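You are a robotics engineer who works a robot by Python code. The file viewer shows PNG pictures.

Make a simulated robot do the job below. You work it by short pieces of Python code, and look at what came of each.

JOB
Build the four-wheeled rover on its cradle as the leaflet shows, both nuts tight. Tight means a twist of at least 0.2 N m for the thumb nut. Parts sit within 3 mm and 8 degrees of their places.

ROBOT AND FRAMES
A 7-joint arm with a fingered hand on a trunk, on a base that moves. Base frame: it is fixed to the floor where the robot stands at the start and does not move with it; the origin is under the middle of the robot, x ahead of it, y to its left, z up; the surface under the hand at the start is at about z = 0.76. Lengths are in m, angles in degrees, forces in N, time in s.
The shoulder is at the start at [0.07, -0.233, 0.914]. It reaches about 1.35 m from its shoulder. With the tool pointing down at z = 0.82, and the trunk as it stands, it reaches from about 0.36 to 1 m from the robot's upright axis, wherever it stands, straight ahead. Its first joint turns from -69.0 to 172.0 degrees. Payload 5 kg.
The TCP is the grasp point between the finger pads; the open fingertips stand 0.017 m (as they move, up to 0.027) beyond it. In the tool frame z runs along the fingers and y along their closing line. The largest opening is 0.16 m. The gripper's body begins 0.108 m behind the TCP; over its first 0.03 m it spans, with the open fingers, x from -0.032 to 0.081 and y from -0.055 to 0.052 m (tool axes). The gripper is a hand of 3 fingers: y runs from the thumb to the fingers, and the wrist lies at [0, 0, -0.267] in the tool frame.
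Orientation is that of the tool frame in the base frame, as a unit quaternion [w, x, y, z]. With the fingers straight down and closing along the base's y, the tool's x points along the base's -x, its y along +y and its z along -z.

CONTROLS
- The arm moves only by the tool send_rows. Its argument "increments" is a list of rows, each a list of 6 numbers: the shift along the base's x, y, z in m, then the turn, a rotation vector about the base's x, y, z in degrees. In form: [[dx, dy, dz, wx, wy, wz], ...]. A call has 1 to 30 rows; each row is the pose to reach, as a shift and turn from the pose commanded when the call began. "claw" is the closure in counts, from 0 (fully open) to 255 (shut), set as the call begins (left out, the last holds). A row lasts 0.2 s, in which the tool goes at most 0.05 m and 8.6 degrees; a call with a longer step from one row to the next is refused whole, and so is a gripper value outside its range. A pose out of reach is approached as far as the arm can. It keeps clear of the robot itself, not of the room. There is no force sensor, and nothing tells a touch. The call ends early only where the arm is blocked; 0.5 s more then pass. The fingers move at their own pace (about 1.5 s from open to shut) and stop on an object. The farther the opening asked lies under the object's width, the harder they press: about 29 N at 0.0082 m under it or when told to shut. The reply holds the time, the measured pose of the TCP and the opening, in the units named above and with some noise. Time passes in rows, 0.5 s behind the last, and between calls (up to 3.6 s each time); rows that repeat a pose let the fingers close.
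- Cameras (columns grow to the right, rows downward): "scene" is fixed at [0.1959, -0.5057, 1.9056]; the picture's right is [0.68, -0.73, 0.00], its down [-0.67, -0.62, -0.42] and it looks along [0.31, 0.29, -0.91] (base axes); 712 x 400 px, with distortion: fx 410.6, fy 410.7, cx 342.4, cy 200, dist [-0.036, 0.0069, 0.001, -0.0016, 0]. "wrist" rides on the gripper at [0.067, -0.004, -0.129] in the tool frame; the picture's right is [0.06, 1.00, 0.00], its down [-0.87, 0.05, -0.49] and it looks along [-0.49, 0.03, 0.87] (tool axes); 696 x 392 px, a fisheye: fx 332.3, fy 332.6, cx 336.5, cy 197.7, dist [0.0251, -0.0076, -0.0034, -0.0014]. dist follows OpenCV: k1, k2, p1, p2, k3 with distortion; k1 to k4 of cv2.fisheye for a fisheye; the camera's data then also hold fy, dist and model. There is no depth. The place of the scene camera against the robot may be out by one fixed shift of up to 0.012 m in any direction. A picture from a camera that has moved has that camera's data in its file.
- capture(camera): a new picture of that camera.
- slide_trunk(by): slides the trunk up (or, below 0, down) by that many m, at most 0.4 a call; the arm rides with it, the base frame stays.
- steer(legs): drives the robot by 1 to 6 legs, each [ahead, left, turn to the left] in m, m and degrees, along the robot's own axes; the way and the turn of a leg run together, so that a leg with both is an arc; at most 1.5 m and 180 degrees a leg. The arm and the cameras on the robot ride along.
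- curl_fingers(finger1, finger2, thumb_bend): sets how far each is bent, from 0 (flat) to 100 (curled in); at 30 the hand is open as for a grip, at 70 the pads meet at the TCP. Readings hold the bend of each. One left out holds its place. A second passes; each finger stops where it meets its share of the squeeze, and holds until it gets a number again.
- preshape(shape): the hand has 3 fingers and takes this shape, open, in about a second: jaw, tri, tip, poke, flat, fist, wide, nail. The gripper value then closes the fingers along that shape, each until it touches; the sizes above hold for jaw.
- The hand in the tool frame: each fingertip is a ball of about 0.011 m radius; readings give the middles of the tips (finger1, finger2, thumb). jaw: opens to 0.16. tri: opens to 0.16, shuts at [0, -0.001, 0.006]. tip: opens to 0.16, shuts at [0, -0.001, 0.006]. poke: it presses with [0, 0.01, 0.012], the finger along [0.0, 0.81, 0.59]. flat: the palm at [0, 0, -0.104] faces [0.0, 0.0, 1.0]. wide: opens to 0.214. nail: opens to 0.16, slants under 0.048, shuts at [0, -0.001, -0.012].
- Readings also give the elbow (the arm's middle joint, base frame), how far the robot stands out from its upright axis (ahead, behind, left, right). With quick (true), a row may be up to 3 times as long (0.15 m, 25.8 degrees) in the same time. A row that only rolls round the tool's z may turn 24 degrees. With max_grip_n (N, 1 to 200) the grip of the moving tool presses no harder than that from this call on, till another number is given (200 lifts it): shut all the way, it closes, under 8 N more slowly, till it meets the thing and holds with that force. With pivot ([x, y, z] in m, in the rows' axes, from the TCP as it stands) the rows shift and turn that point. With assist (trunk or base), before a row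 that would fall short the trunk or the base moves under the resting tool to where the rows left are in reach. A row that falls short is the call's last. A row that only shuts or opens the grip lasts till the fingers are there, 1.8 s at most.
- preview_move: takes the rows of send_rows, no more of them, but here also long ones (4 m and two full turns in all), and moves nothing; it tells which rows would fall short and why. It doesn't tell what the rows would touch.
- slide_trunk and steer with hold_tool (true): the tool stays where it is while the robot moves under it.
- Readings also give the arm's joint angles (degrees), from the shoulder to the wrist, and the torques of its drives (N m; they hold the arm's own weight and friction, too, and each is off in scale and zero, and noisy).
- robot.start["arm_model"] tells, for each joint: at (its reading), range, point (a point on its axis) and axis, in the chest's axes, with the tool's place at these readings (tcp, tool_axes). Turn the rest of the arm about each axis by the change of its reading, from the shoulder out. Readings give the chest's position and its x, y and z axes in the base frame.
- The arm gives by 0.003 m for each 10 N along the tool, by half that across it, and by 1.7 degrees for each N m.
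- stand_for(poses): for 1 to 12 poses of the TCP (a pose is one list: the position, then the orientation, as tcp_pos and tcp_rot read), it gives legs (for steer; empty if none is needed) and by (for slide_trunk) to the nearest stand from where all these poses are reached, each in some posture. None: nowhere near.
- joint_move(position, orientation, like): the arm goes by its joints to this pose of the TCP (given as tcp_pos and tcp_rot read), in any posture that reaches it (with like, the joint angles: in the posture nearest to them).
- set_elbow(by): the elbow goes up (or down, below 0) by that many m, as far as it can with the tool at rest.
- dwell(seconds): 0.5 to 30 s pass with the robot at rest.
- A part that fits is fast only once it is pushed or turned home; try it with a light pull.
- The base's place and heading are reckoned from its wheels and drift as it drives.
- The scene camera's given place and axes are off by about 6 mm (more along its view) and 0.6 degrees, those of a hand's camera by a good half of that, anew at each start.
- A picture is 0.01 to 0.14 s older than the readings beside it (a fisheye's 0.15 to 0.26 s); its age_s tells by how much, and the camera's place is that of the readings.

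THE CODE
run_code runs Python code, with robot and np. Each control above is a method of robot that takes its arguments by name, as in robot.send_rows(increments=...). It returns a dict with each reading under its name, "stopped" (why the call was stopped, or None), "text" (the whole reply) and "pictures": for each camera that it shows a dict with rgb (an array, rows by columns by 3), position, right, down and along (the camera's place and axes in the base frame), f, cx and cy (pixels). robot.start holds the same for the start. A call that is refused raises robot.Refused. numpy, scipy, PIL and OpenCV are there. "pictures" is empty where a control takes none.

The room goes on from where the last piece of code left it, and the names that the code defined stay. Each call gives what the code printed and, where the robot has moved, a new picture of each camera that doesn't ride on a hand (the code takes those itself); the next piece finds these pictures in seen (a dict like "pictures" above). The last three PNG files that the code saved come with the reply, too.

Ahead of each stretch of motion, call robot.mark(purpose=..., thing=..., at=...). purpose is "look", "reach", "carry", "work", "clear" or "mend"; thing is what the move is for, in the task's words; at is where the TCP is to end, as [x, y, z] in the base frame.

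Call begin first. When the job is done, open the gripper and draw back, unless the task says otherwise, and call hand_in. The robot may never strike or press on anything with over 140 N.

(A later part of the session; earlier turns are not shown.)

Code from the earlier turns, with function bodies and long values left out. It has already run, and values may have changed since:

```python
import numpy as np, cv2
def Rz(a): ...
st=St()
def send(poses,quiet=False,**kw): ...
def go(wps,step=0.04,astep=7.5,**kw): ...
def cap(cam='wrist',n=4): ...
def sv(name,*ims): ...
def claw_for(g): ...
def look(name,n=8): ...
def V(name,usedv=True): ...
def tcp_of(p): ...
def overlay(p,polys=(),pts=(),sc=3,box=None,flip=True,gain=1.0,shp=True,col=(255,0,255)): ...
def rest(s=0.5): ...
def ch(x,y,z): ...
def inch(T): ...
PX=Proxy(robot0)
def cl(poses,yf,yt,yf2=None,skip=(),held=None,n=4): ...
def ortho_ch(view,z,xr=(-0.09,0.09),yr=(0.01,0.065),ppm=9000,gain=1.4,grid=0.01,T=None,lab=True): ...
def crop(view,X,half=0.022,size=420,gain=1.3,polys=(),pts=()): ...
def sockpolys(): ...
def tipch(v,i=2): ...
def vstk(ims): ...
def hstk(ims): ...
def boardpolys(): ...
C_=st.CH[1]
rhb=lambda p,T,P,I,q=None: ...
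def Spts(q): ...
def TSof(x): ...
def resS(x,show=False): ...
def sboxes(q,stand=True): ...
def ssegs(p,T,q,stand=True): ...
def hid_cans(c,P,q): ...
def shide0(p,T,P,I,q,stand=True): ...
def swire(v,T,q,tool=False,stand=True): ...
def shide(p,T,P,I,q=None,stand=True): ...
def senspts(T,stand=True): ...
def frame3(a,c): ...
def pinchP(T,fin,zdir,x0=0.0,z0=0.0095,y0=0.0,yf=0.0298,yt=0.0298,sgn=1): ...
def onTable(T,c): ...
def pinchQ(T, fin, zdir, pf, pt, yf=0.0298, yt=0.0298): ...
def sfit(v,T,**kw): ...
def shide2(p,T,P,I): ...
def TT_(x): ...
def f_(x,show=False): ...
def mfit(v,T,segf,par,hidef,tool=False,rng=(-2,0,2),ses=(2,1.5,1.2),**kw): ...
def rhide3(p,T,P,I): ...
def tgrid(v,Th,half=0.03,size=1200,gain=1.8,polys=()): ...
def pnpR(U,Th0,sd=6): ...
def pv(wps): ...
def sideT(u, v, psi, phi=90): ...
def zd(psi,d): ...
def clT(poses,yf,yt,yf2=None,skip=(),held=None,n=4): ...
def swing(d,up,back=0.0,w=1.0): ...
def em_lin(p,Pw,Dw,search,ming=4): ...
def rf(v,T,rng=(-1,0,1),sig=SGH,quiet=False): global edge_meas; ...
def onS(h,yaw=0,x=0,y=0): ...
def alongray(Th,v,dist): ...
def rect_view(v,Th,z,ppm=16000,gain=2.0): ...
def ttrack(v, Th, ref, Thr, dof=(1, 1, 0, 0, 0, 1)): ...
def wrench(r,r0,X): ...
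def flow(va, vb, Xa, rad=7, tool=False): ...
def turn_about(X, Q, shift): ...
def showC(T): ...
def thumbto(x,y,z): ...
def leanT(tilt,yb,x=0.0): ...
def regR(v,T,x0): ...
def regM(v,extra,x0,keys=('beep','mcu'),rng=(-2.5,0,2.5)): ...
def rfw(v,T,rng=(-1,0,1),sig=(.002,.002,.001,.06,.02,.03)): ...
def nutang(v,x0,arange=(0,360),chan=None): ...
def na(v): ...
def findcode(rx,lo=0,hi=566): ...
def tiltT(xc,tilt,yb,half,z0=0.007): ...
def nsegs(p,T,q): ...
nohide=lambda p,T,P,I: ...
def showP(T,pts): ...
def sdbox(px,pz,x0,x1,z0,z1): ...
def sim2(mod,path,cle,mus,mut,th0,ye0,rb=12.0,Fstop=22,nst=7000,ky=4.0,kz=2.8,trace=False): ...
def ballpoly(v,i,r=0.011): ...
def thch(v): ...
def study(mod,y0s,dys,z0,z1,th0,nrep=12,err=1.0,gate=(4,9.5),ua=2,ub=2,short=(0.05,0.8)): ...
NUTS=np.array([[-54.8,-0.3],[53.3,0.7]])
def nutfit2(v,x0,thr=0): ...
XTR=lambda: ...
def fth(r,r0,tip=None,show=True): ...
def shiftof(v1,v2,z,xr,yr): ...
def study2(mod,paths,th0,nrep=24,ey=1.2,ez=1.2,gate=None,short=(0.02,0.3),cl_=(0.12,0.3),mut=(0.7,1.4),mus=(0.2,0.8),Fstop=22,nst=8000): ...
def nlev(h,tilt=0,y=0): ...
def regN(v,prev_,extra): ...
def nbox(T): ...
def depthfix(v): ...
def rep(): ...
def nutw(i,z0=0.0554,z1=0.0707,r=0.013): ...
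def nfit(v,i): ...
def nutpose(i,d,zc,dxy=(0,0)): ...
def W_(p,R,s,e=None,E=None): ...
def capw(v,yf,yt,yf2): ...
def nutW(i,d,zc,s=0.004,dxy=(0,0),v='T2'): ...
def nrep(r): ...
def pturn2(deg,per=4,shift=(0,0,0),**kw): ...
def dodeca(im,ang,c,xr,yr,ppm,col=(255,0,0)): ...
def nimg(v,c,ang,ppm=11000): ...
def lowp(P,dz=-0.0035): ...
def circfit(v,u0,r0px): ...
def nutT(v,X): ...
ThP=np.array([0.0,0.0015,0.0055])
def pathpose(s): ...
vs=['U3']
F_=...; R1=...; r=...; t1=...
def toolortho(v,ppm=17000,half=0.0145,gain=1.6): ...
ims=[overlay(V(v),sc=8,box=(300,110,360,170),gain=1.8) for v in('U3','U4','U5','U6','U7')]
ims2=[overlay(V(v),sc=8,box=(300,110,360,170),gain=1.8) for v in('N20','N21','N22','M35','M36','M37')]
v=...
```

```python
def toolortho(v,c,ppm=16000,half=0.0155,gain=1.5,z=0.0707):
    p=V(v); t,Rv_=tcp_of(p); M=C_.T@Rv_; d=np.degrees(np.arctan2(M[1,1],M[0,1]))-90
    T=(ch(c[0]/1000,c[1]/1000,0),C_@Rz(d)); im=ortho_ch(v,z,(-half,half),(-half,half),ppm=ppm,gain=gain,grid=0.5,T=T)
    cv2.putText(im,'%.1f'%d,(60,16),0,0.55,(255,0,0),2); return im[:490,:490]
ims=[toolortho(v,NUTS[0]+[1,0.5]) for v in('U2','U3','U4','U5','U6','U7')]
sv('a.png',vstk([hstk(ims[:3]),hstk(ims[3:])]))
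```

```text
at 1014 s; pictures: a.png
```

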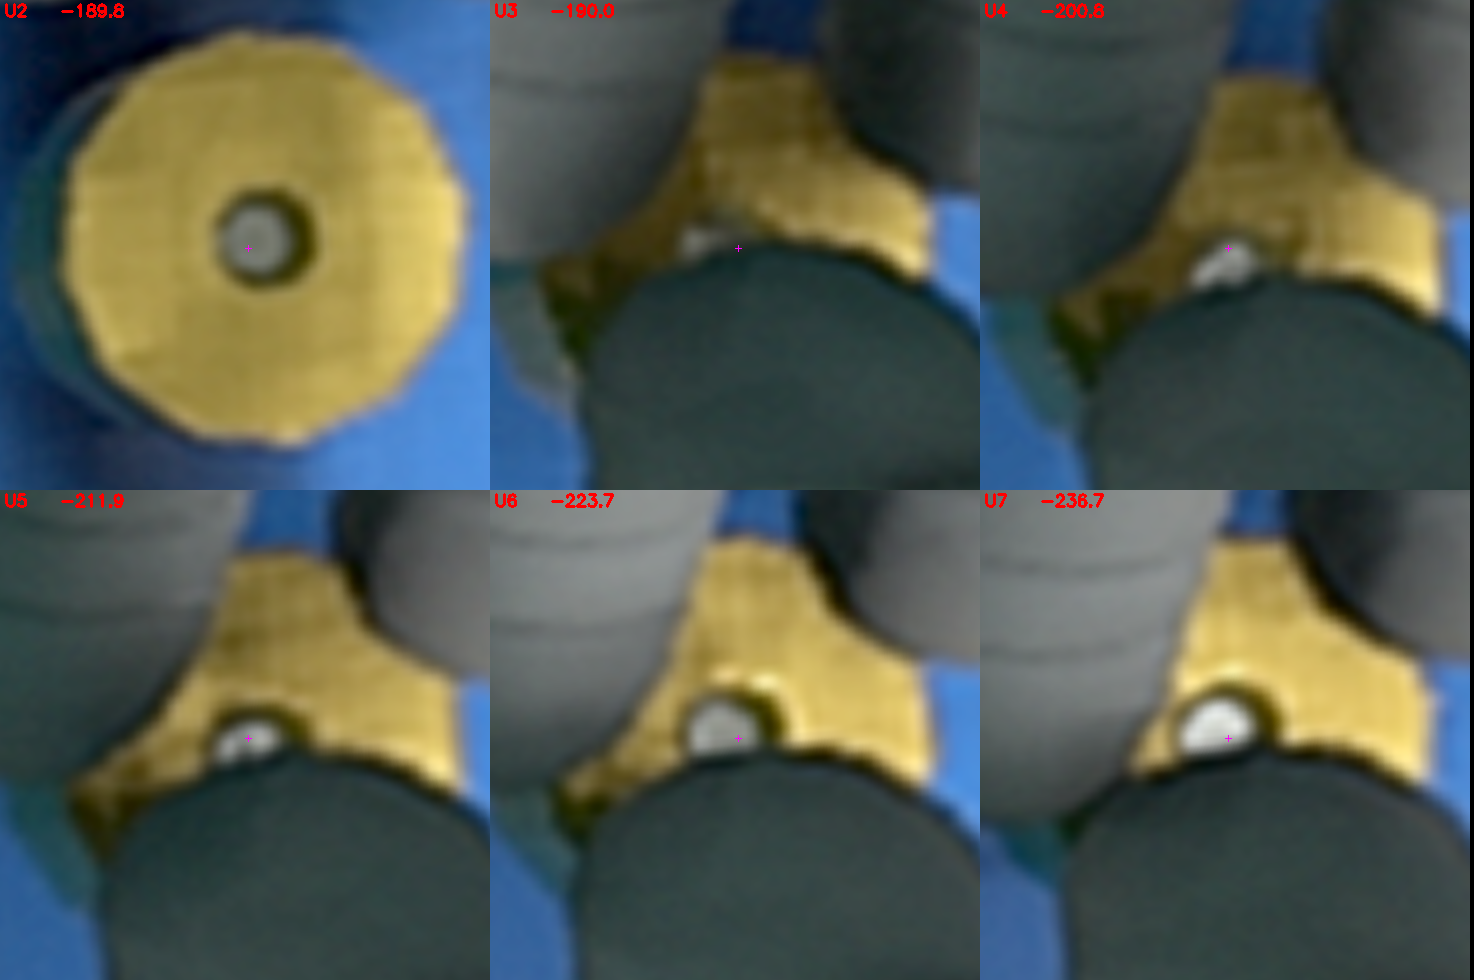

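```python
r=go([(st.p+C_@[0.0008,0,-0.0065],None,0.0033)],quiet=True); F_=nrep(r)
vs=['U7']
for k in range(2):
    if np.hypot(F_[0],F_[1])>16: break
    r=pturn2(-10,3.4); F_=nrep(r); v='U%d'%(8+k); look(v,n=6); regN(v,vs[-1],XTR()); vs.append(v)
    t1,R1=tcp_of(V(v)); zz=inch((t1+R1@ThP,R1))[0]; print('   ',zz,r['finger_gap'])
    if zz[2]<71.5 or r['joint torques'][6]>1.35: break
[tipch(v,i) for i in range(3)]
sv('a.png',hstk([toolortho(v_,NUTS[0]+[1,0.5]) for v_ in vs]))
sv('b.png',crop(v,t1+R1@[0,0,0.005],0.06,900,gain=2.0))
```

```text
F [ -1.5   1.9 -42.6] tw 0.19 J7 -57.2 [[9.0, 4.0], [21.0, 5.0], [-8.0, -2.0]] [ 6.4 -1.5  3. ]
 F [ -2.3   4.1 -44.7] tw 0.27 J7 -47.5 [[8.0, 2.0], [22.0, 6.0], [-8.0, -2.0]] [ 6.4 -1.8  1.9]
 reg U8 [-4.1  2.8 -1.8] 3.07 [None, ([53.3, 0.7], 17.4, 180)]
    [-49.4  -0.4  73.8] 0.0154
 F [ -4.8   7.4 -42.6] tw 0.26 J7 -37.4 [[7.0, 2.0], [23.0, 7.0], [-8.0, -2.0]] [ 6.7 -4.5  2. ]
 reg U9 [-3.7  0.5 -1.5] 2.37 [None, ([53.3, 0.7], 18.1, 180)]
    [-49.   -2.7  73.6] 0.0153
  tip 0 in chassis [-51.2 -18.3  76.8] [0.0146, 0.0073, 0.0022]
  tip 1 in chassis [-72.9   6.3  71.9] [-0.0145, 0.0226, 0.0068]
  tip 2 in chassis [-39.9  -1.1  81.1] [0.0006, -0.0079, -0.0017]
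at 1017 s; pictures: scene, a.png, b.png
```

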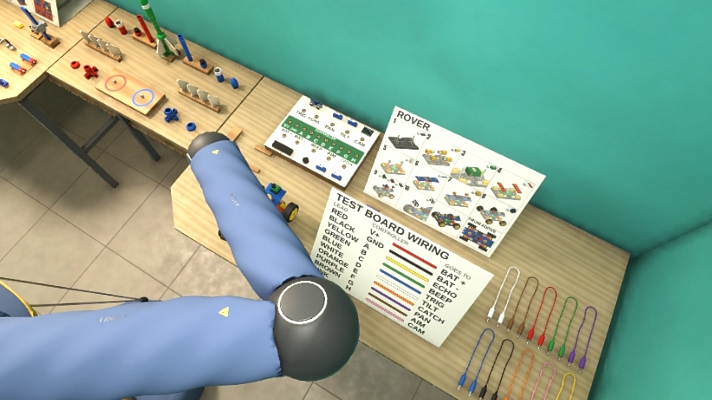

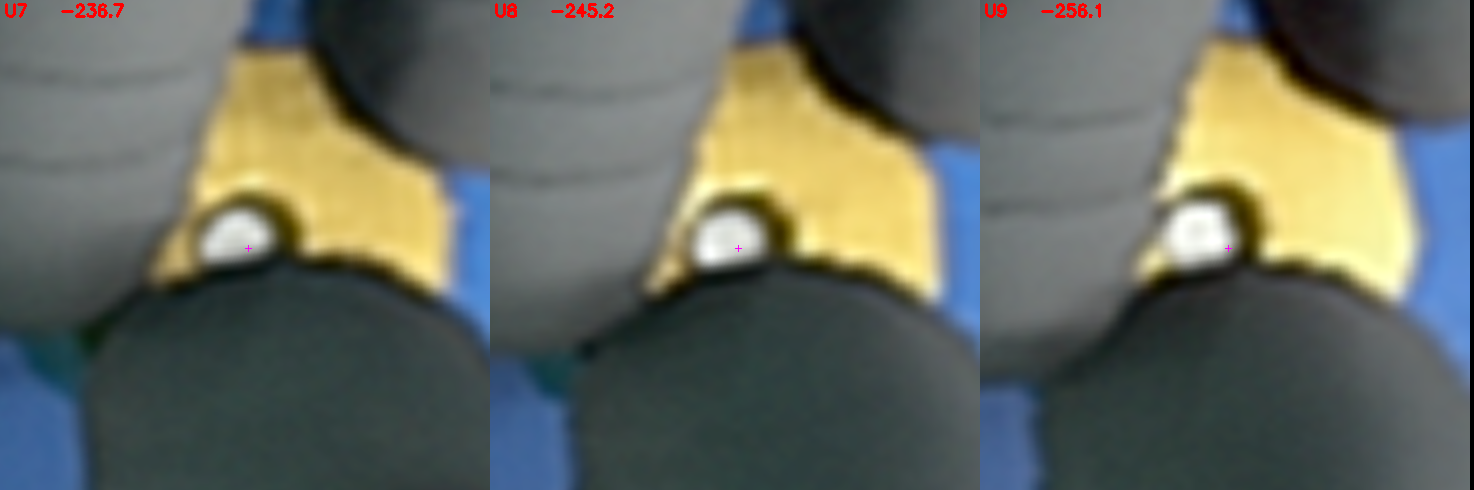

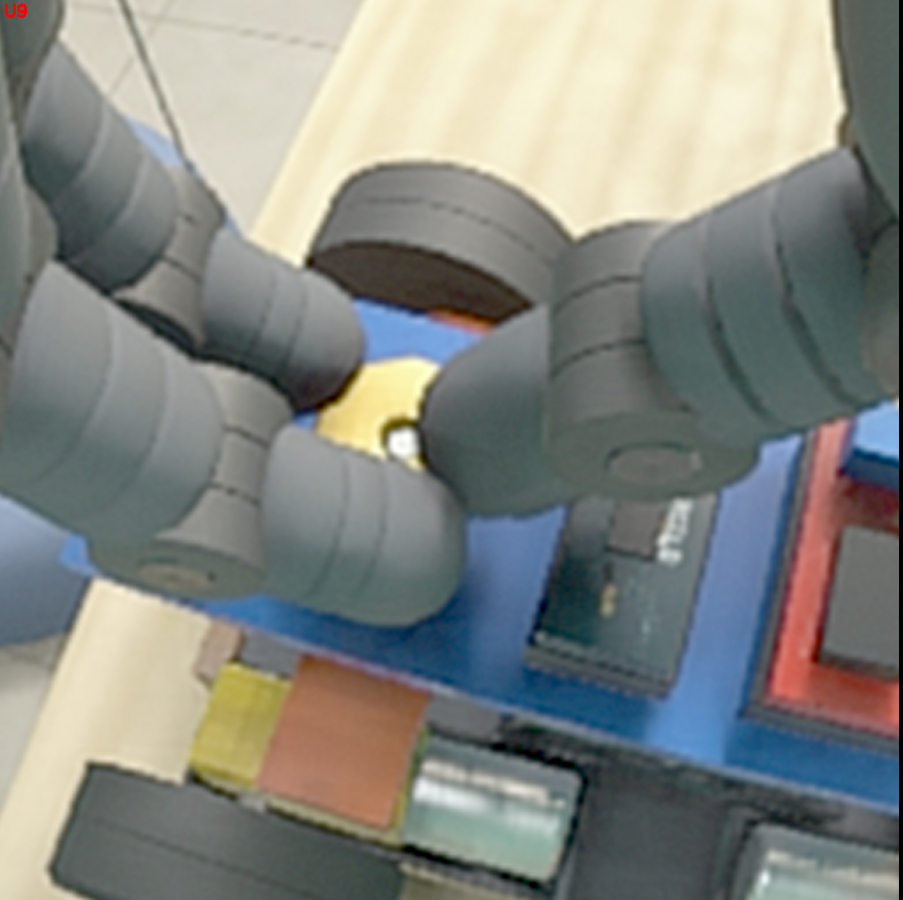

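```python
PX.mark(purpose='reach',thing='front thumb nut, fresh hold on the rim',at=nutpose(0,174,70)[0].tolist())
ThP=np.array([0.0,0.0015,0.0055])
go([(st.p+C_@[0.001,0,0.009],None,0.009),(st.p+C_@[0.002,0,0.021],None,0.012),(st.p+C_@[0.002,0,0.031],None,0.012)],quiet=True)
ThP=np.array([0.0,0.004,0.0055])
go([nutW(0,135,90,0.01,v='U2'),nutW(0,174,84,0.01,v='U2')],astep=8.4,claw=claw_for(0.034),quiet=True); r=rest(); rfree=r; print(r['fingertips'],r['joint torques'])
look('U10',n=16); regN('U10','U2',XTR()); t1,R1=tcp_of(V('U10')); print(inch((t1+R1@ThP,R1)))
sv('a.png',crop('U10',t1+R1@[0,0,0.005],0.06,900,gain=1.8))
for d in(178,174,168,160,155): print(d,cl([nutpose(0,d,70.5)],0.0165,0.017,skip=('nutN','studs'),n=3),cl(lowp([nutpose(0,d,70.5)]),0.0165,0.017,skip=('nutN','studs','pcb'),n=2))
```

```text
[[0.0152, 0.0285, 0.0057], [-0.0157, 0.0281, 0.0071], [0.0001, -0.0287, 0.0053]] [33.69, -9.88, 18.03, 3.56, -0.4, -0.49, 0.62]
 reg U10 [-6.   0.1 -1.2] 1.33 [([-54.8, -0.3], 13.7, 180), None]
(array([-54.4,  -0.9,  84. ]), array([ 1.7992e+02, -1.1000e-01, -5.7600e+00]))
178 [('sock', 0.8, 'f1tip'), ('nano', 1.2, 'f1tip'), ('pcb', 3.8, 'f2tip')] [('sock', -0.5, 'f1tip'), ('nano', 1.2, 'f1tip')]
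174 [('sock', 1.6, 'f1tip'), ('nano', 2.2, 'f1tip'), ('pcb', 3.8, 'f1tip')] [('sock', 0.4, 'f1tip'), ('nano', 2.2, 'f1tip')]
168 [('sock', 2.8, 'f2tip'), ('nano', 3.7, 'f1tip'), ('pcb', 3.8, 'f1tip')] [('sock', 1.6, 'f2tip'), ('nano', 3.7, 'f1tip')]
160 [('sock', 1.8, 'f2tip'), ('pcb', 3.8, 'thtip'), ('nano', 5.9, 'f1tip')] [('sock', 0.5, 'f2tip'), ('nano', 5.9, 'f1tip')]
155 [('sock', 1.4, 'f2tip'), ('pcb', 3.8, 'f2tip'), ('nano', 5.7, 'thtip')] [('sock', -0.1, 'f2tip'), ('nano', 5.1, 'thtip')]
at 1021 s; pictures: scene, a.png
```

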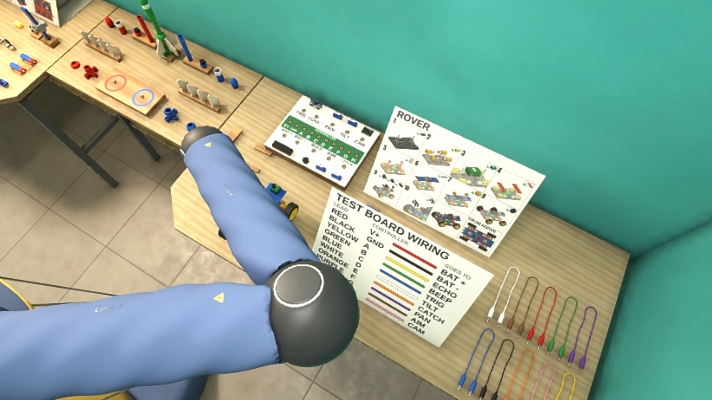

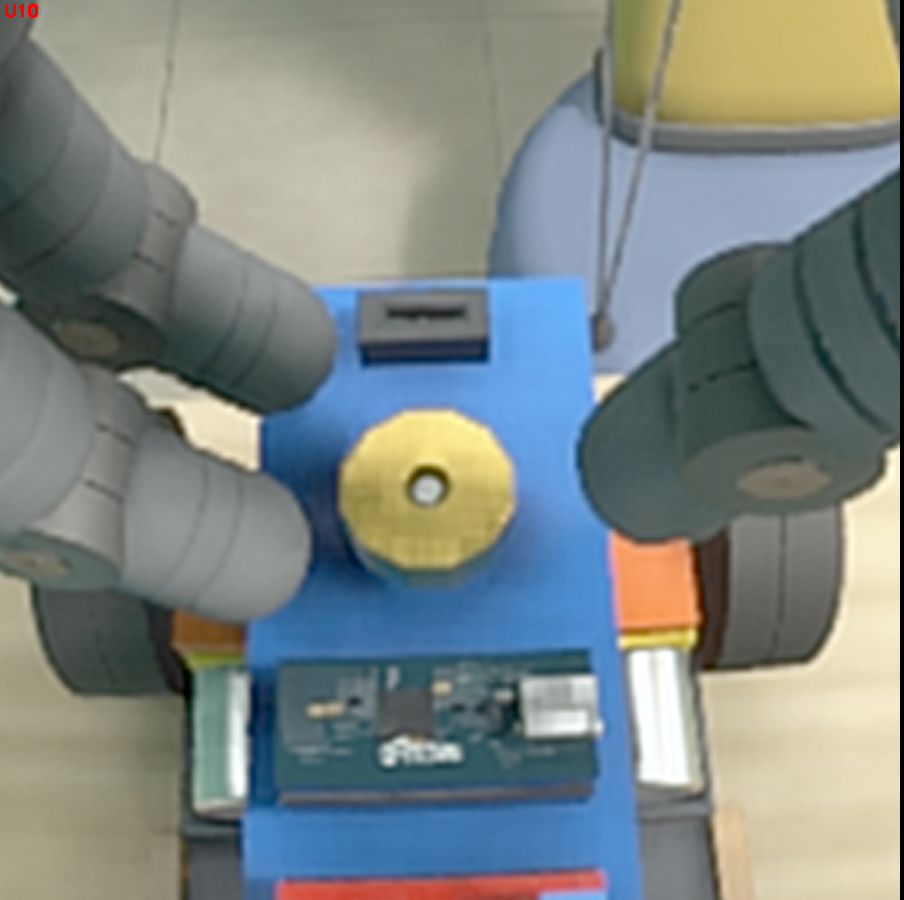

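```python
ThP=np.array([0.0005,0.004,0.0055])
r=go([nutW(0,174,75,0.01,v='U10'),nutW(0,174,69.0,0.003,v='U10')],quiet=True); r=rest(); F_=nrep(r); rfree=r
look('U11',n=8); regN('U11','U10',XTR()); t1,R1=tcp_of(V('U11')); X_=inch((t1+R1@ThP,R1))[0]; print(X_)
if abs(F_[2])<4:
    PX.mark(purpose='work',thing='tighten the front thumb nut',at=st.p.tolist())
    q=st.p+C_@np.r_[NUTS[0]-X_[:2],0]/1000
    r=send([(q,st.R.copy())]*3,claw=claw_for(0.0125),quiet=True); F_=nrep(r); print(r['finger_gap'],r['bend'])
    look('U12',n=8); regN('U12','U11',XTR()); t1,R1=tcp_of(V('U12')); print(inch((t1+R1@ThP,R1))); [tipch('U12',i) for i in range(3)]
    sv('a.png',hstk([toolortho(v,NUTS[0],ppm=12000,half=0.0205) for v in('U11','U12')]))
```

```text
F [-0.1  0.2 -0.3] tw -0.02 J7 -106.9 [[28.0, 6.0], [28.0, 7.0], [-29.0, 5.0]] [ -0.7   1.6 -15.3]
 reg U11 [-5.3 -0.9 -1.9] 1.28 [([-54.8, -0.3], 14.3, 180), None]
[-54.7  -0.1  69.8]
 F [-0.3  2.7  1.1] tw 0.01 J7 -107.0 [[17.0, 6.0], [18.0, 5.0], [-18.0, 2.0]] [-0.5 -2.8 -1.4]
0.0188 [67.0, 67.0, 65.0]
 reg U12 [-3.   0.2 -2.7] 1.36 [([-53.3, -0.1], 13.0, 54), None]
(array([-53.7,  -0.8,  69. ]), array([ 1.7984e+02,  3.0000e-02, -5.7200e+00]))
  tip 0 in chassis [-40.5 -15.6  68.5] [0.0152, 0.0174, 0.006]
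  tip 1 in chassis [-70.5 -13.   69.6] [-0.015, 0.0178, 0.0049]
  tip 2 in chassis [-52.4  21.4  72.1] [-0.0004, -0.0182, 0.0023]
at 1024 s; pictures: scene, a.png
```

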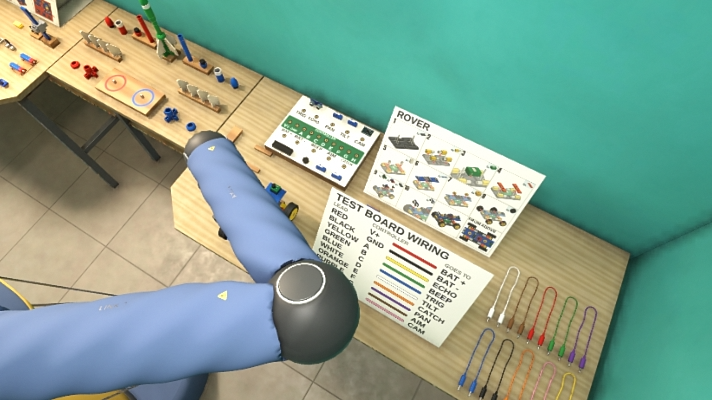

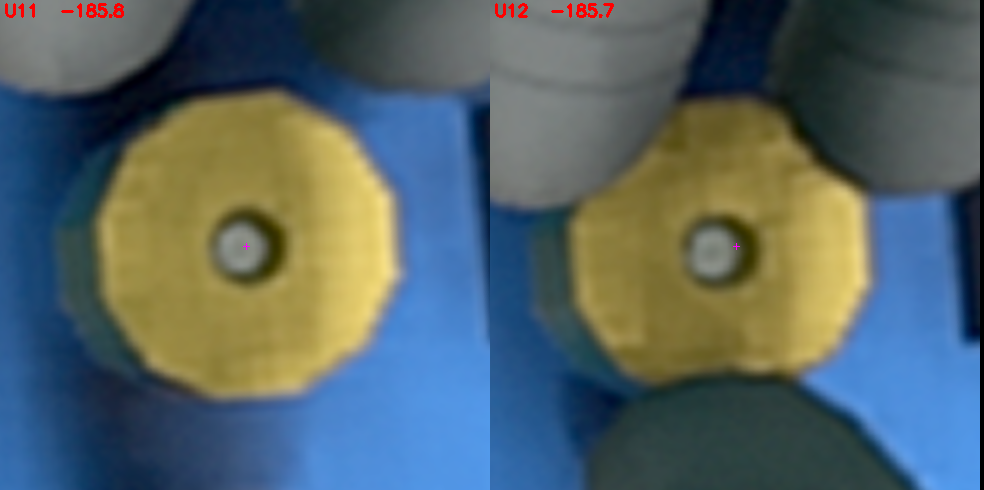

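```python
vs=['U12']
for k in range(4):
    r=pturn2(-4.5,2.3); F_=nrep(r); v='U%d'%(13+k); look(v,n=6); regN(v,'U11',XTR()); vs.append(v)
    t1,R1=tcp_of(V(v)); zz=inch((t1+R1@ThP,R1))[0]; print('   ',zz,r['finger_gap'])
    if np.hypot(F_[0],F_[1])>8.5 or r['joint torques'][6]>1.15: break
[tipch(v,i) for i in range(3)]
ims=[dodeca(ortho_ch(v_,0.0707,(-0.0708,-0.0388),(-0.0163,0.0157),ppm=12000,gain=1.6,grid=0.5),14,NUTS[0],(-0.0708,-0.0388),(-0.0163,0.0157),12000) for v_ in vs[1:]]
sv('a.png',hstk(ims))
sv('b.png',crop(v,t1+R1@[0,0,0.005],0.06,900,gain=2.0))
```

```text
F [1.  0.9 1.3] tw -0.14 J7 -102.9 [[17.0, 6.0], [18.0, 4.0], [-18.0, 2.0]] [-0.4 -2.7 -1.1]
 reg U13 [-3.8  0.5 -2.2] 2.86 [([-53.3, 0.0], 13.2, 54), None]
    [-53.9  -0.3  68.9] 0.0184
 F [-0.5  1.9 -0.7] tw 0.16 J7 -98.1 [[16.0, 6.0], [18.0, 4.0], [-18.0, 2.0]] [ 0.  -2.3  0.1]
 reg U14 [-3.4  1.2 -2. ] 1.92 [([-53.5, 0.3], 14.4, 48), None]
    [-53.8  -0.4  69.7] 0.0181
 F [-0.8  3.8 -1.5] tw 0.09 J7 -94.3 [[16.0, 5.0], [18.0, 5.0], [-18.0, 2.0]] [-0.3 -2.5  0.3]
 reg U15 [-4.  -0.6 -2.1] 1.89 [([-53.5, 0.1], 14.6, 47), None]
    [-53.4  -0.5  69.9] 0.0179
 F [-1.   3.6 -2.9] tw 0.01 J7 -89.6 [[14.0, 6.0], [19.0, 6.0], [-17.0, 3.0]] [ 2.9 -2.4  1.1]
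 reg U16 [-3.5  1.2 -1. ] 2.76 [([-53.6, 0.4], 14.5, 43), None]
    [-52.8  -0.6  70.5] 0.018
  tip 0 in chassis [-43.4 -15.7  70. ] [0.015, 0.0144, 0.0059]
  tip 1 in chassis [-72.9  -8.7  69.7] [-0.015, 0.0192, 0.0061]
  tip 2 in chassis [-44.8  18.9  72.9] [0.0005, -0.0171, 0.0032]
at 1027 s; pictures: scene, a.png, b.png
```

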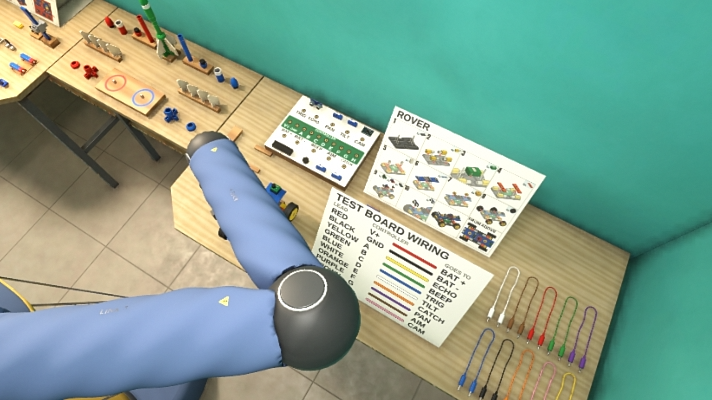

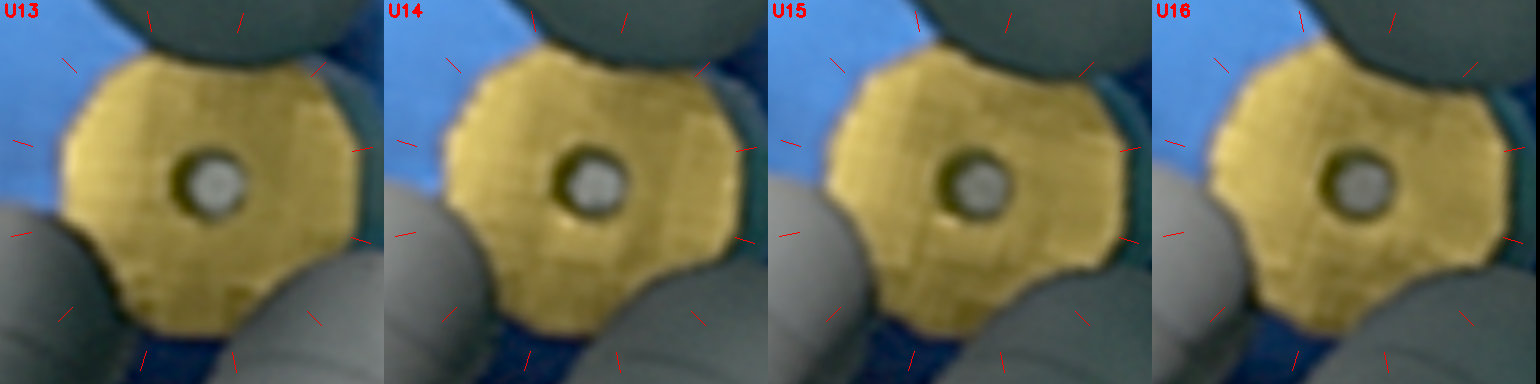

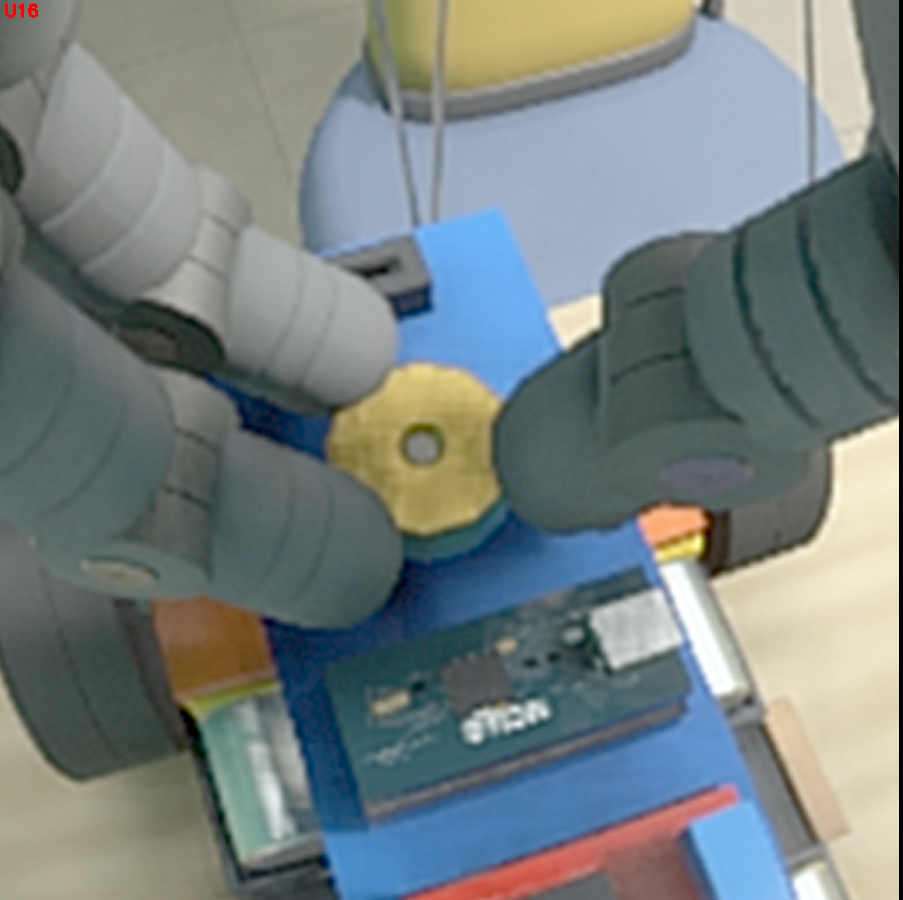

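```python
ThP=np.array([0.0005,0.004,0.0055])
PX.mark(purpose='reach',thing='front thumb nut, firmer hold',at=nutpose(0,175,69.3)[0].tolist())
send([(st.p.copy(),st.R.copy())],claw=claw_for(0.027),quiet=True)
r=go([nutW(0,175,68.8,0.004,v='U11')],astep=8.4,quiet=True); F_=nrep(r); rfree=r
PX.mark(purpose='work',thing='tighten the front thumb nut',at=st.p.tolist())
r=send([(st.p.copy(),st.R.copy())]*2,claw=claw_for(0.008),quiet=True); F_=nrep(r); print(r['finger_gap'],r['bend'])
look('U17',n=6); regN('U17','U11',XTR()); vs=['U17']
for k in range(6):
    if np.hypot(F_[0],F_[1])>9.5 or r['joint torques'][6]>1.2: break
    r=pturn2(-3.1,3.2); F_=nrep(r); print('    ',r['finger_gap'])
    if k in(2,5): v='U%d'%(18+k//3); look(v,n=6); regN(v,'U11',XTR()); vs.append(v)
look('U20',n=8); regN('U20','U11',XTR()); v='U20'; t1,R1=tcp_of(V(v)); print(inch((t1+R1@ThP,R1))[0]); [tipch(v,i) for i in range(3)]
def fimg(v_,ang=14): return dodeca(ortho_ch(v_,0.0707,(-0.0708,-0.0388),(-0.0163,0.0157),ppm=12000,gain=1.6,grid=0.5),ang,NUTS[0],(-0.0708,-0.0388),(-0.0163,0.0157),12000)
sv('a.png',hstk([fimg(v_) for v_ in vs[:3]+['U20']]))
```

```text
F [ 0.  -0.3  0.3] tw 0.07 J7 -108.0 [[24.0, 6.0], [25.0, 7.0], [-25.0, 5.0]] [-1.  -1.1 -0.5]
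 F [ 0.5 -2.1  0.1] tw 0.01 J7 -108.0 [[13.0, 4.0], [14.0, 5.0], [-13.0, 2.0]] [ 0.6  0.2 -2. ]
0.0125 [70.0, 69.0, 68.0]
 reg U17 [-2.4 -0.3 -2. ] 0.89 [None, None]
 F [ 0.8 -0.2 -2.7] tw 0.04 J7 -105.4 [[12.0, 5.0], [15.0, 5.0], [-14.0, 3.0]] [ 0.8  0.  -1.9]
     0.0116
 F [-1.6 -1.7 -1.6] tw -0.14 J7 -102.3 [[12.0, 5.0], [15.0, 5.0], [-14.0, 3.0]] [ 1.  -0.3 -1.7]
     0.0115
 F [-0.5 -0.9 -2.4] tw 0.16 J7 -99.2 [[12.0, 6.0], [15.0, 5.0], [-15.0, 4.0]] [ 1.7 -1.5 -0.9]
     0.0103
 reg U18 [-3.5  0.5 -2.6] 1.41 [None, None]
 F [-0.7  0.8 -1.9] tw 0.11 J7 -96.5 [[12.0, 5.0], [16.0, 5.0], [-15.0, 4.0]] [ 2.4 -0.6  0.6]
     0.0106
 F [-2.1 -0.8 -1.6] tw 0.07 J7 -93.1 [[11.0, 6.0], [16.0, 5.0], [-15.0, 4.0]] [ 2.5 -1.   0.6]
     0.0105
 F [-1.7  0.8 -0.6] tw 0.13 J7 -90.3 [[12.0, 5.0], [16.0, 5.0], [-15.0, 4.0]] [ 2.4 -0.6  0.7]
     0.0111
 reg U19 [-3.2 -0.3 -1.8] 1.31 [None, None]
 reg U20 [-3.2 -0.3 -1.8] 1.32 [None, None]
[-52.3  -0.2  69.3]
  tip 0 in chassis [-42.3 -13.1  69.7] [0.0148, 0.0118, 0.0049]
  tip 1 in chassis [-71.2  -5.4  69.7] [-0.0148, 0.0163, 0.0051]
  tip 2 in chassis [-45.6  17.3  70.8] [-0.0004, -0.0148, 0.0042]
at 1035 s; pictures: scene, a.png
```

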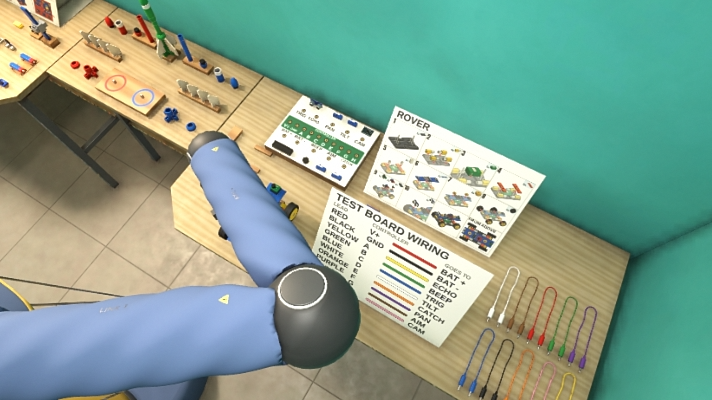

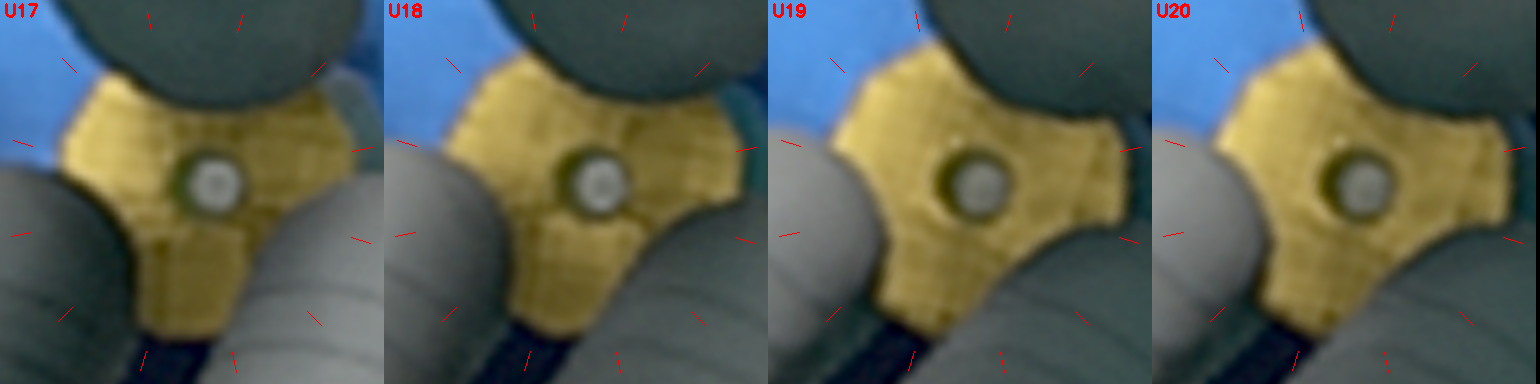

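```python
r=send([(st.p.copy(),st.R.copy())]*2,claw=255,quiet=True); F_=nrep(r); print(r['finger_gap'],r['bend'])
look('U21',n=6); regN('U21','U11',XTR()); vs=['U21']
for k in range(4):
    if np.hypot(F_[0],F_[1])>9.5 or r['joint torques'][6]>1.25: break
    r=pturn2(-5,2.5); F_=nrep(r); print('    ',r['finger_gap'])
    if k in(1,): v='U22'; look(v,n=6); regN(v,'U11',XTR()); vs.append(v)
look('U23',n=8); regN('U23','U11',XTR()); v='U23'; t1,R1=tcp_of(V(v)); print(inch((t1+R1@ThP,R1))[0]); [tipch(v,i) for i in range(3)]
sv('a.png',hstk([fimg(v_) for v_ in vs+['U23']]))
sv('b.png',crop(v,t1+R1@[0,0,0.005],0.06,900,gain=2.0))
```

```text
F [-1.2  0.1 -1.6] tw 0.05 J7 -90.2 [[12.0, 5.0], [15.0, 5.0], [-13.0, 3.0]] [ 2.6 -0.2  0.8]
0.0108 [70.0, 68.0, 68.0]
 reg U21 [-3.8 -0.6 -1.7] 1.08 [None, None]
 F [-4.1  0.5 -3.9] tw 0.15 J7 -85.4 [[12.0, 6.0], [15.0, 5.0], [-13.0, 3.0]] [ 3.  -0.4  0.9]
     0.0098
 F [-4.3  0.7 -3.9] tw 0.24 J7 -80.6 [[12.0, 6.0], [16.0, 6.0], [-13.0, 3.0]] [ 4.  -0.1  0.1]
     0.0098
 reg U22 [-3.8 -0.3 -1.2] 1.16 [None, None]
 F [-7.8 -0.6 -2.3] tw 0.22 J7 -75.9 [[11.0, 6.0], [16.0, 6.0], [-11.0, 3.0]] [ 4.4 -0.6  0. ]
     0.0094
 F [-8.9  1.7 -0.6] tw 0.24 J7 -70.8 [[10.0, 4.0], [16.0, 6.0], [-13.0, 3.0]] [ 4.6 -1.6 -1.4]
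     0.0099
 reg U23 [-4.1  0.4 -1.9] 1.39 [None, ([53.3, 0.7], 18.2, 93)]
[-52.   -0.4  68.3]
  tip 0 in chassis [-45.3 -14.4  69.1] [0.015, 0.0095, 0.0045]
  tip 1 in chassis [-71.8   1.4  67.4] [-0.0151, 0.0163, 0.0061]
  tip 2 in chassis [-41.1  12.   71.2] [-0.0001, -0.0126, 0.003]
at 1039 s; pictures: scene, a.png, b.png
```

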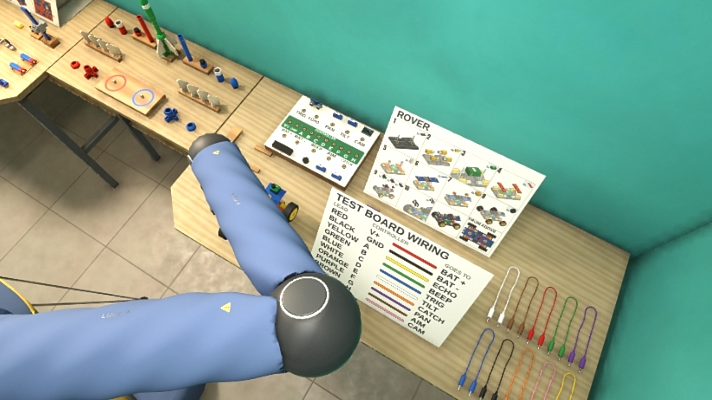

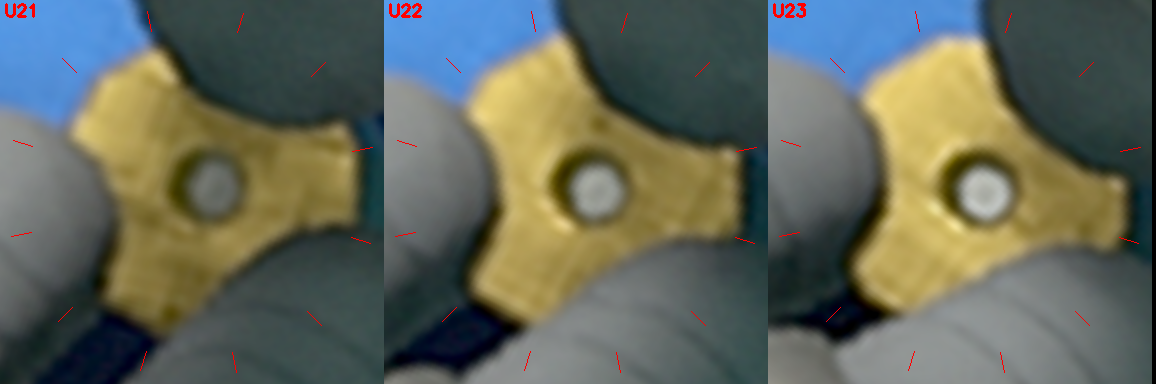

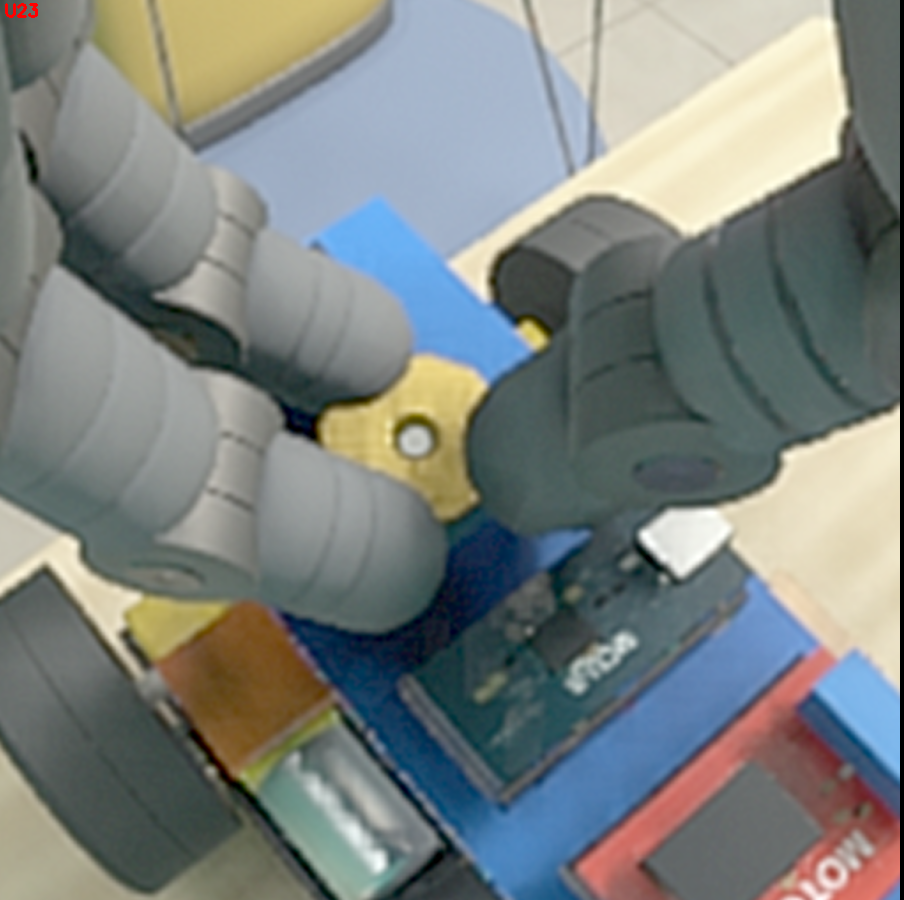

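```python
ThP=np.array([0.0005,0.004,0.0055])
PX.mark(purpose='reach',thing='front thumb nut, hold for a brisk stroke',at=nutpose(0,175,69.3)[0].tolist())
go([nutW(0,146,69.0,0.004,v='U11')],astep=8.4,quiet=True)
r=go([nutW(0,175,68.8,0.004,v='U11')],astep=8.4,claw=claw_for(0.025),quiet=True); F_=nrep(r); rfree=r
look('U24',n=10); regN('U24','U11',XTR())
PX.mark(purpose='work',thing='tighten the front thumb nut',at=st.p.tolist())
r=send([(st.p.copy(),st.R.copy())]*2,claw=255,quiet=True); F_=nrep(r); print(r['finger_gap'],r['bend'])
if np.hypot(F_[0],F_[1])<7 and r['finger_gap']>0.007:
    r=pturn2(-33.6,8.4); F_=nrep(r); print('    ',r['finger_gap'])
look('U25',n=8); regN('U25','U11',XTR()); v='U25'; t1,R1=tcp_of(V(v)); print(inch((t1+R1@ThP,R1))[0]); [tipch(v,i) for i in range(3)]
sv('a.png',hstk([fimg(v_) for v_ in ('U23','U24','U25')]))
sv('b.png',crop(v,t1+R1@[0,0,0.005],0.06,900,gain=2.0))
```

```text
F [-0.1  0.2  0.1] tw -0.02 J7 -108.2 [[24.0, 8.0], [24.0, 6.0], [-25.0, 5.0]] [-0.9  0.7 -0.6]
 reg U24 [-4.5 -2.5 -1.7] -0.36 [([-54.8, -0.3], 15.2, 139), None]
 F [0.5 0.4 1.5] tw -0.01 J7 -108.0 [[18.0, 6.0], [18.0, 6.0], [-17.0, 5.0]] [ 0.2 -0.2 -0.4]
0.0143 [66.0, 66.0, 67.0]
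 F [-4.5  2.5 -2.6] tw 0.56 J7 -75.8 [[15.0, 6.0], [20.0, 7.0], [-16.0, 2.0]] [ 5.3 -1.6 -1. ]
     0.0144
 reg U25 [-4.6 -4.3  1.2] 1.91 [None, None]
[-51.8  -6.1  71.3]
  tip 0 in chassis [-46.9 -23.2  70.5] [0.0148, 0.0146, 0.0061]
  tip 1 in chassis [-73.8  -9.1  69.7] [-0.0151, 0.0198, 0.0067]
  tip 2 in chassis [-39.6  10.1  74.7] [0.0003, -0.0164, 0.0024]
at 1044 s; pictures: scene, a.png, b.png
```

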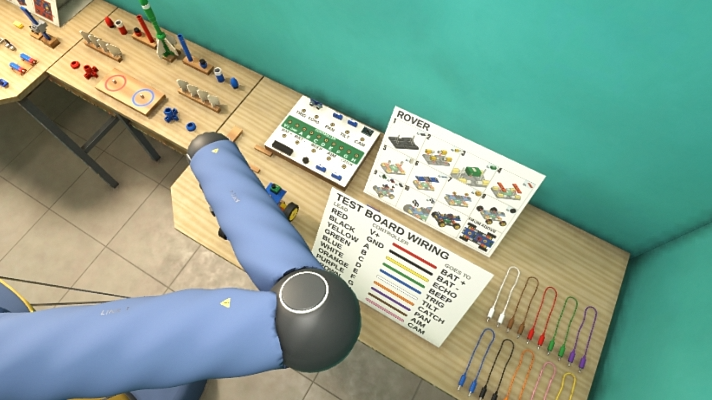

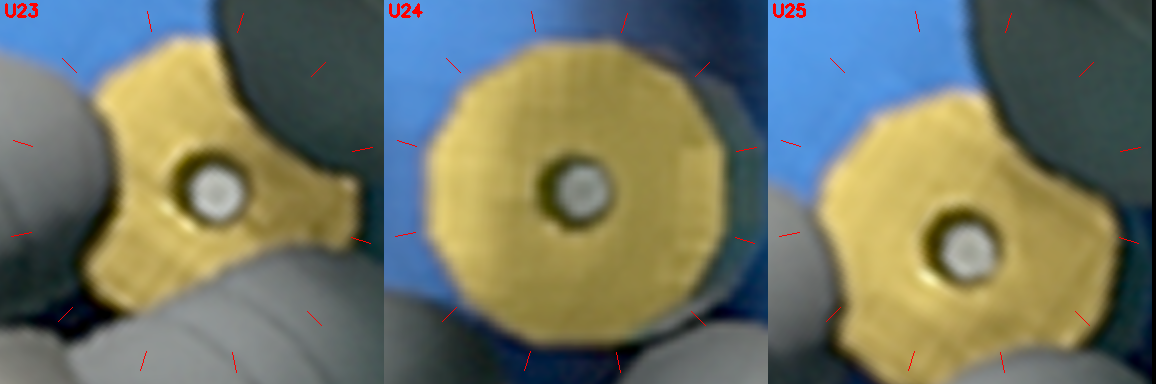

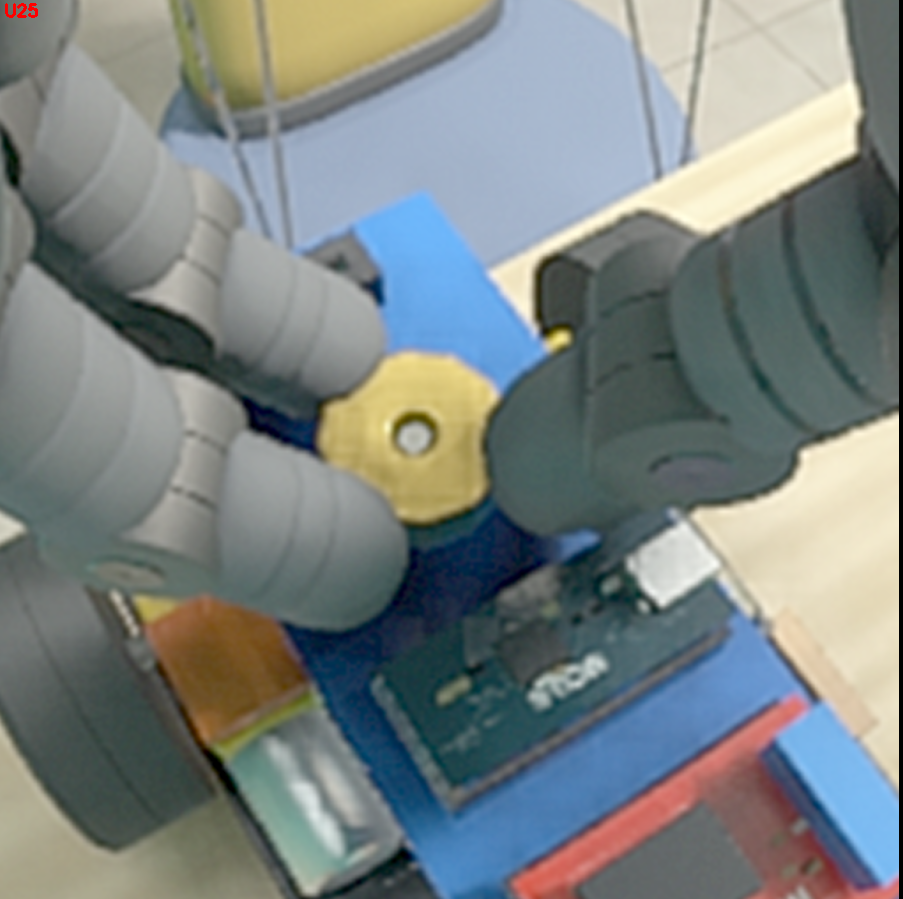

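```python
look('U26',n=16); regN('U26','U23',XTR()); print(nfit('U26',0),nfit('U26',1))
t1,R1=tcp_of(V('U26')); print(inch((t1+R1@ThP,R1))[0]); [tipch('U26',i) for i in range(3)]
sv('a.png',overlay(V('U26'),nutw(0,0.0707)+nutw(1,0.0707)+sockpolys()+boardpolys(),sc=2.2,gain=1.6))
sv('b.png',hstk([fimg(v_) for v_ in ('U24','U26')]))
s_=cap('scene',6); sv('c.png',overlay(s_,[],[],sc=8,box=(200,150,320,260),flip=False))
```

```text
reg U26 [-5.2  2.1 -4.4] 2.19 [([-52.8, -0.0], 4.0, 52), None]
([-52.8, -0.0], 12.18, 4.2, 53) None
[-52.4   0.1  65.7]
  tip 0 in chassis [-47.5 -17.   64.9] [0.0148, 0.0146, 0.0061]
  tip 1 in chassis [-74.4  -3.   64.1] [-0.0151, 0.0198, 0.0067]
  tip 2 in chassis [-40.2  16.4  69.1] [0.0003, -0.0164, 0.0024]
at 1044 s; pictures: a.png, b.png, c.png
```

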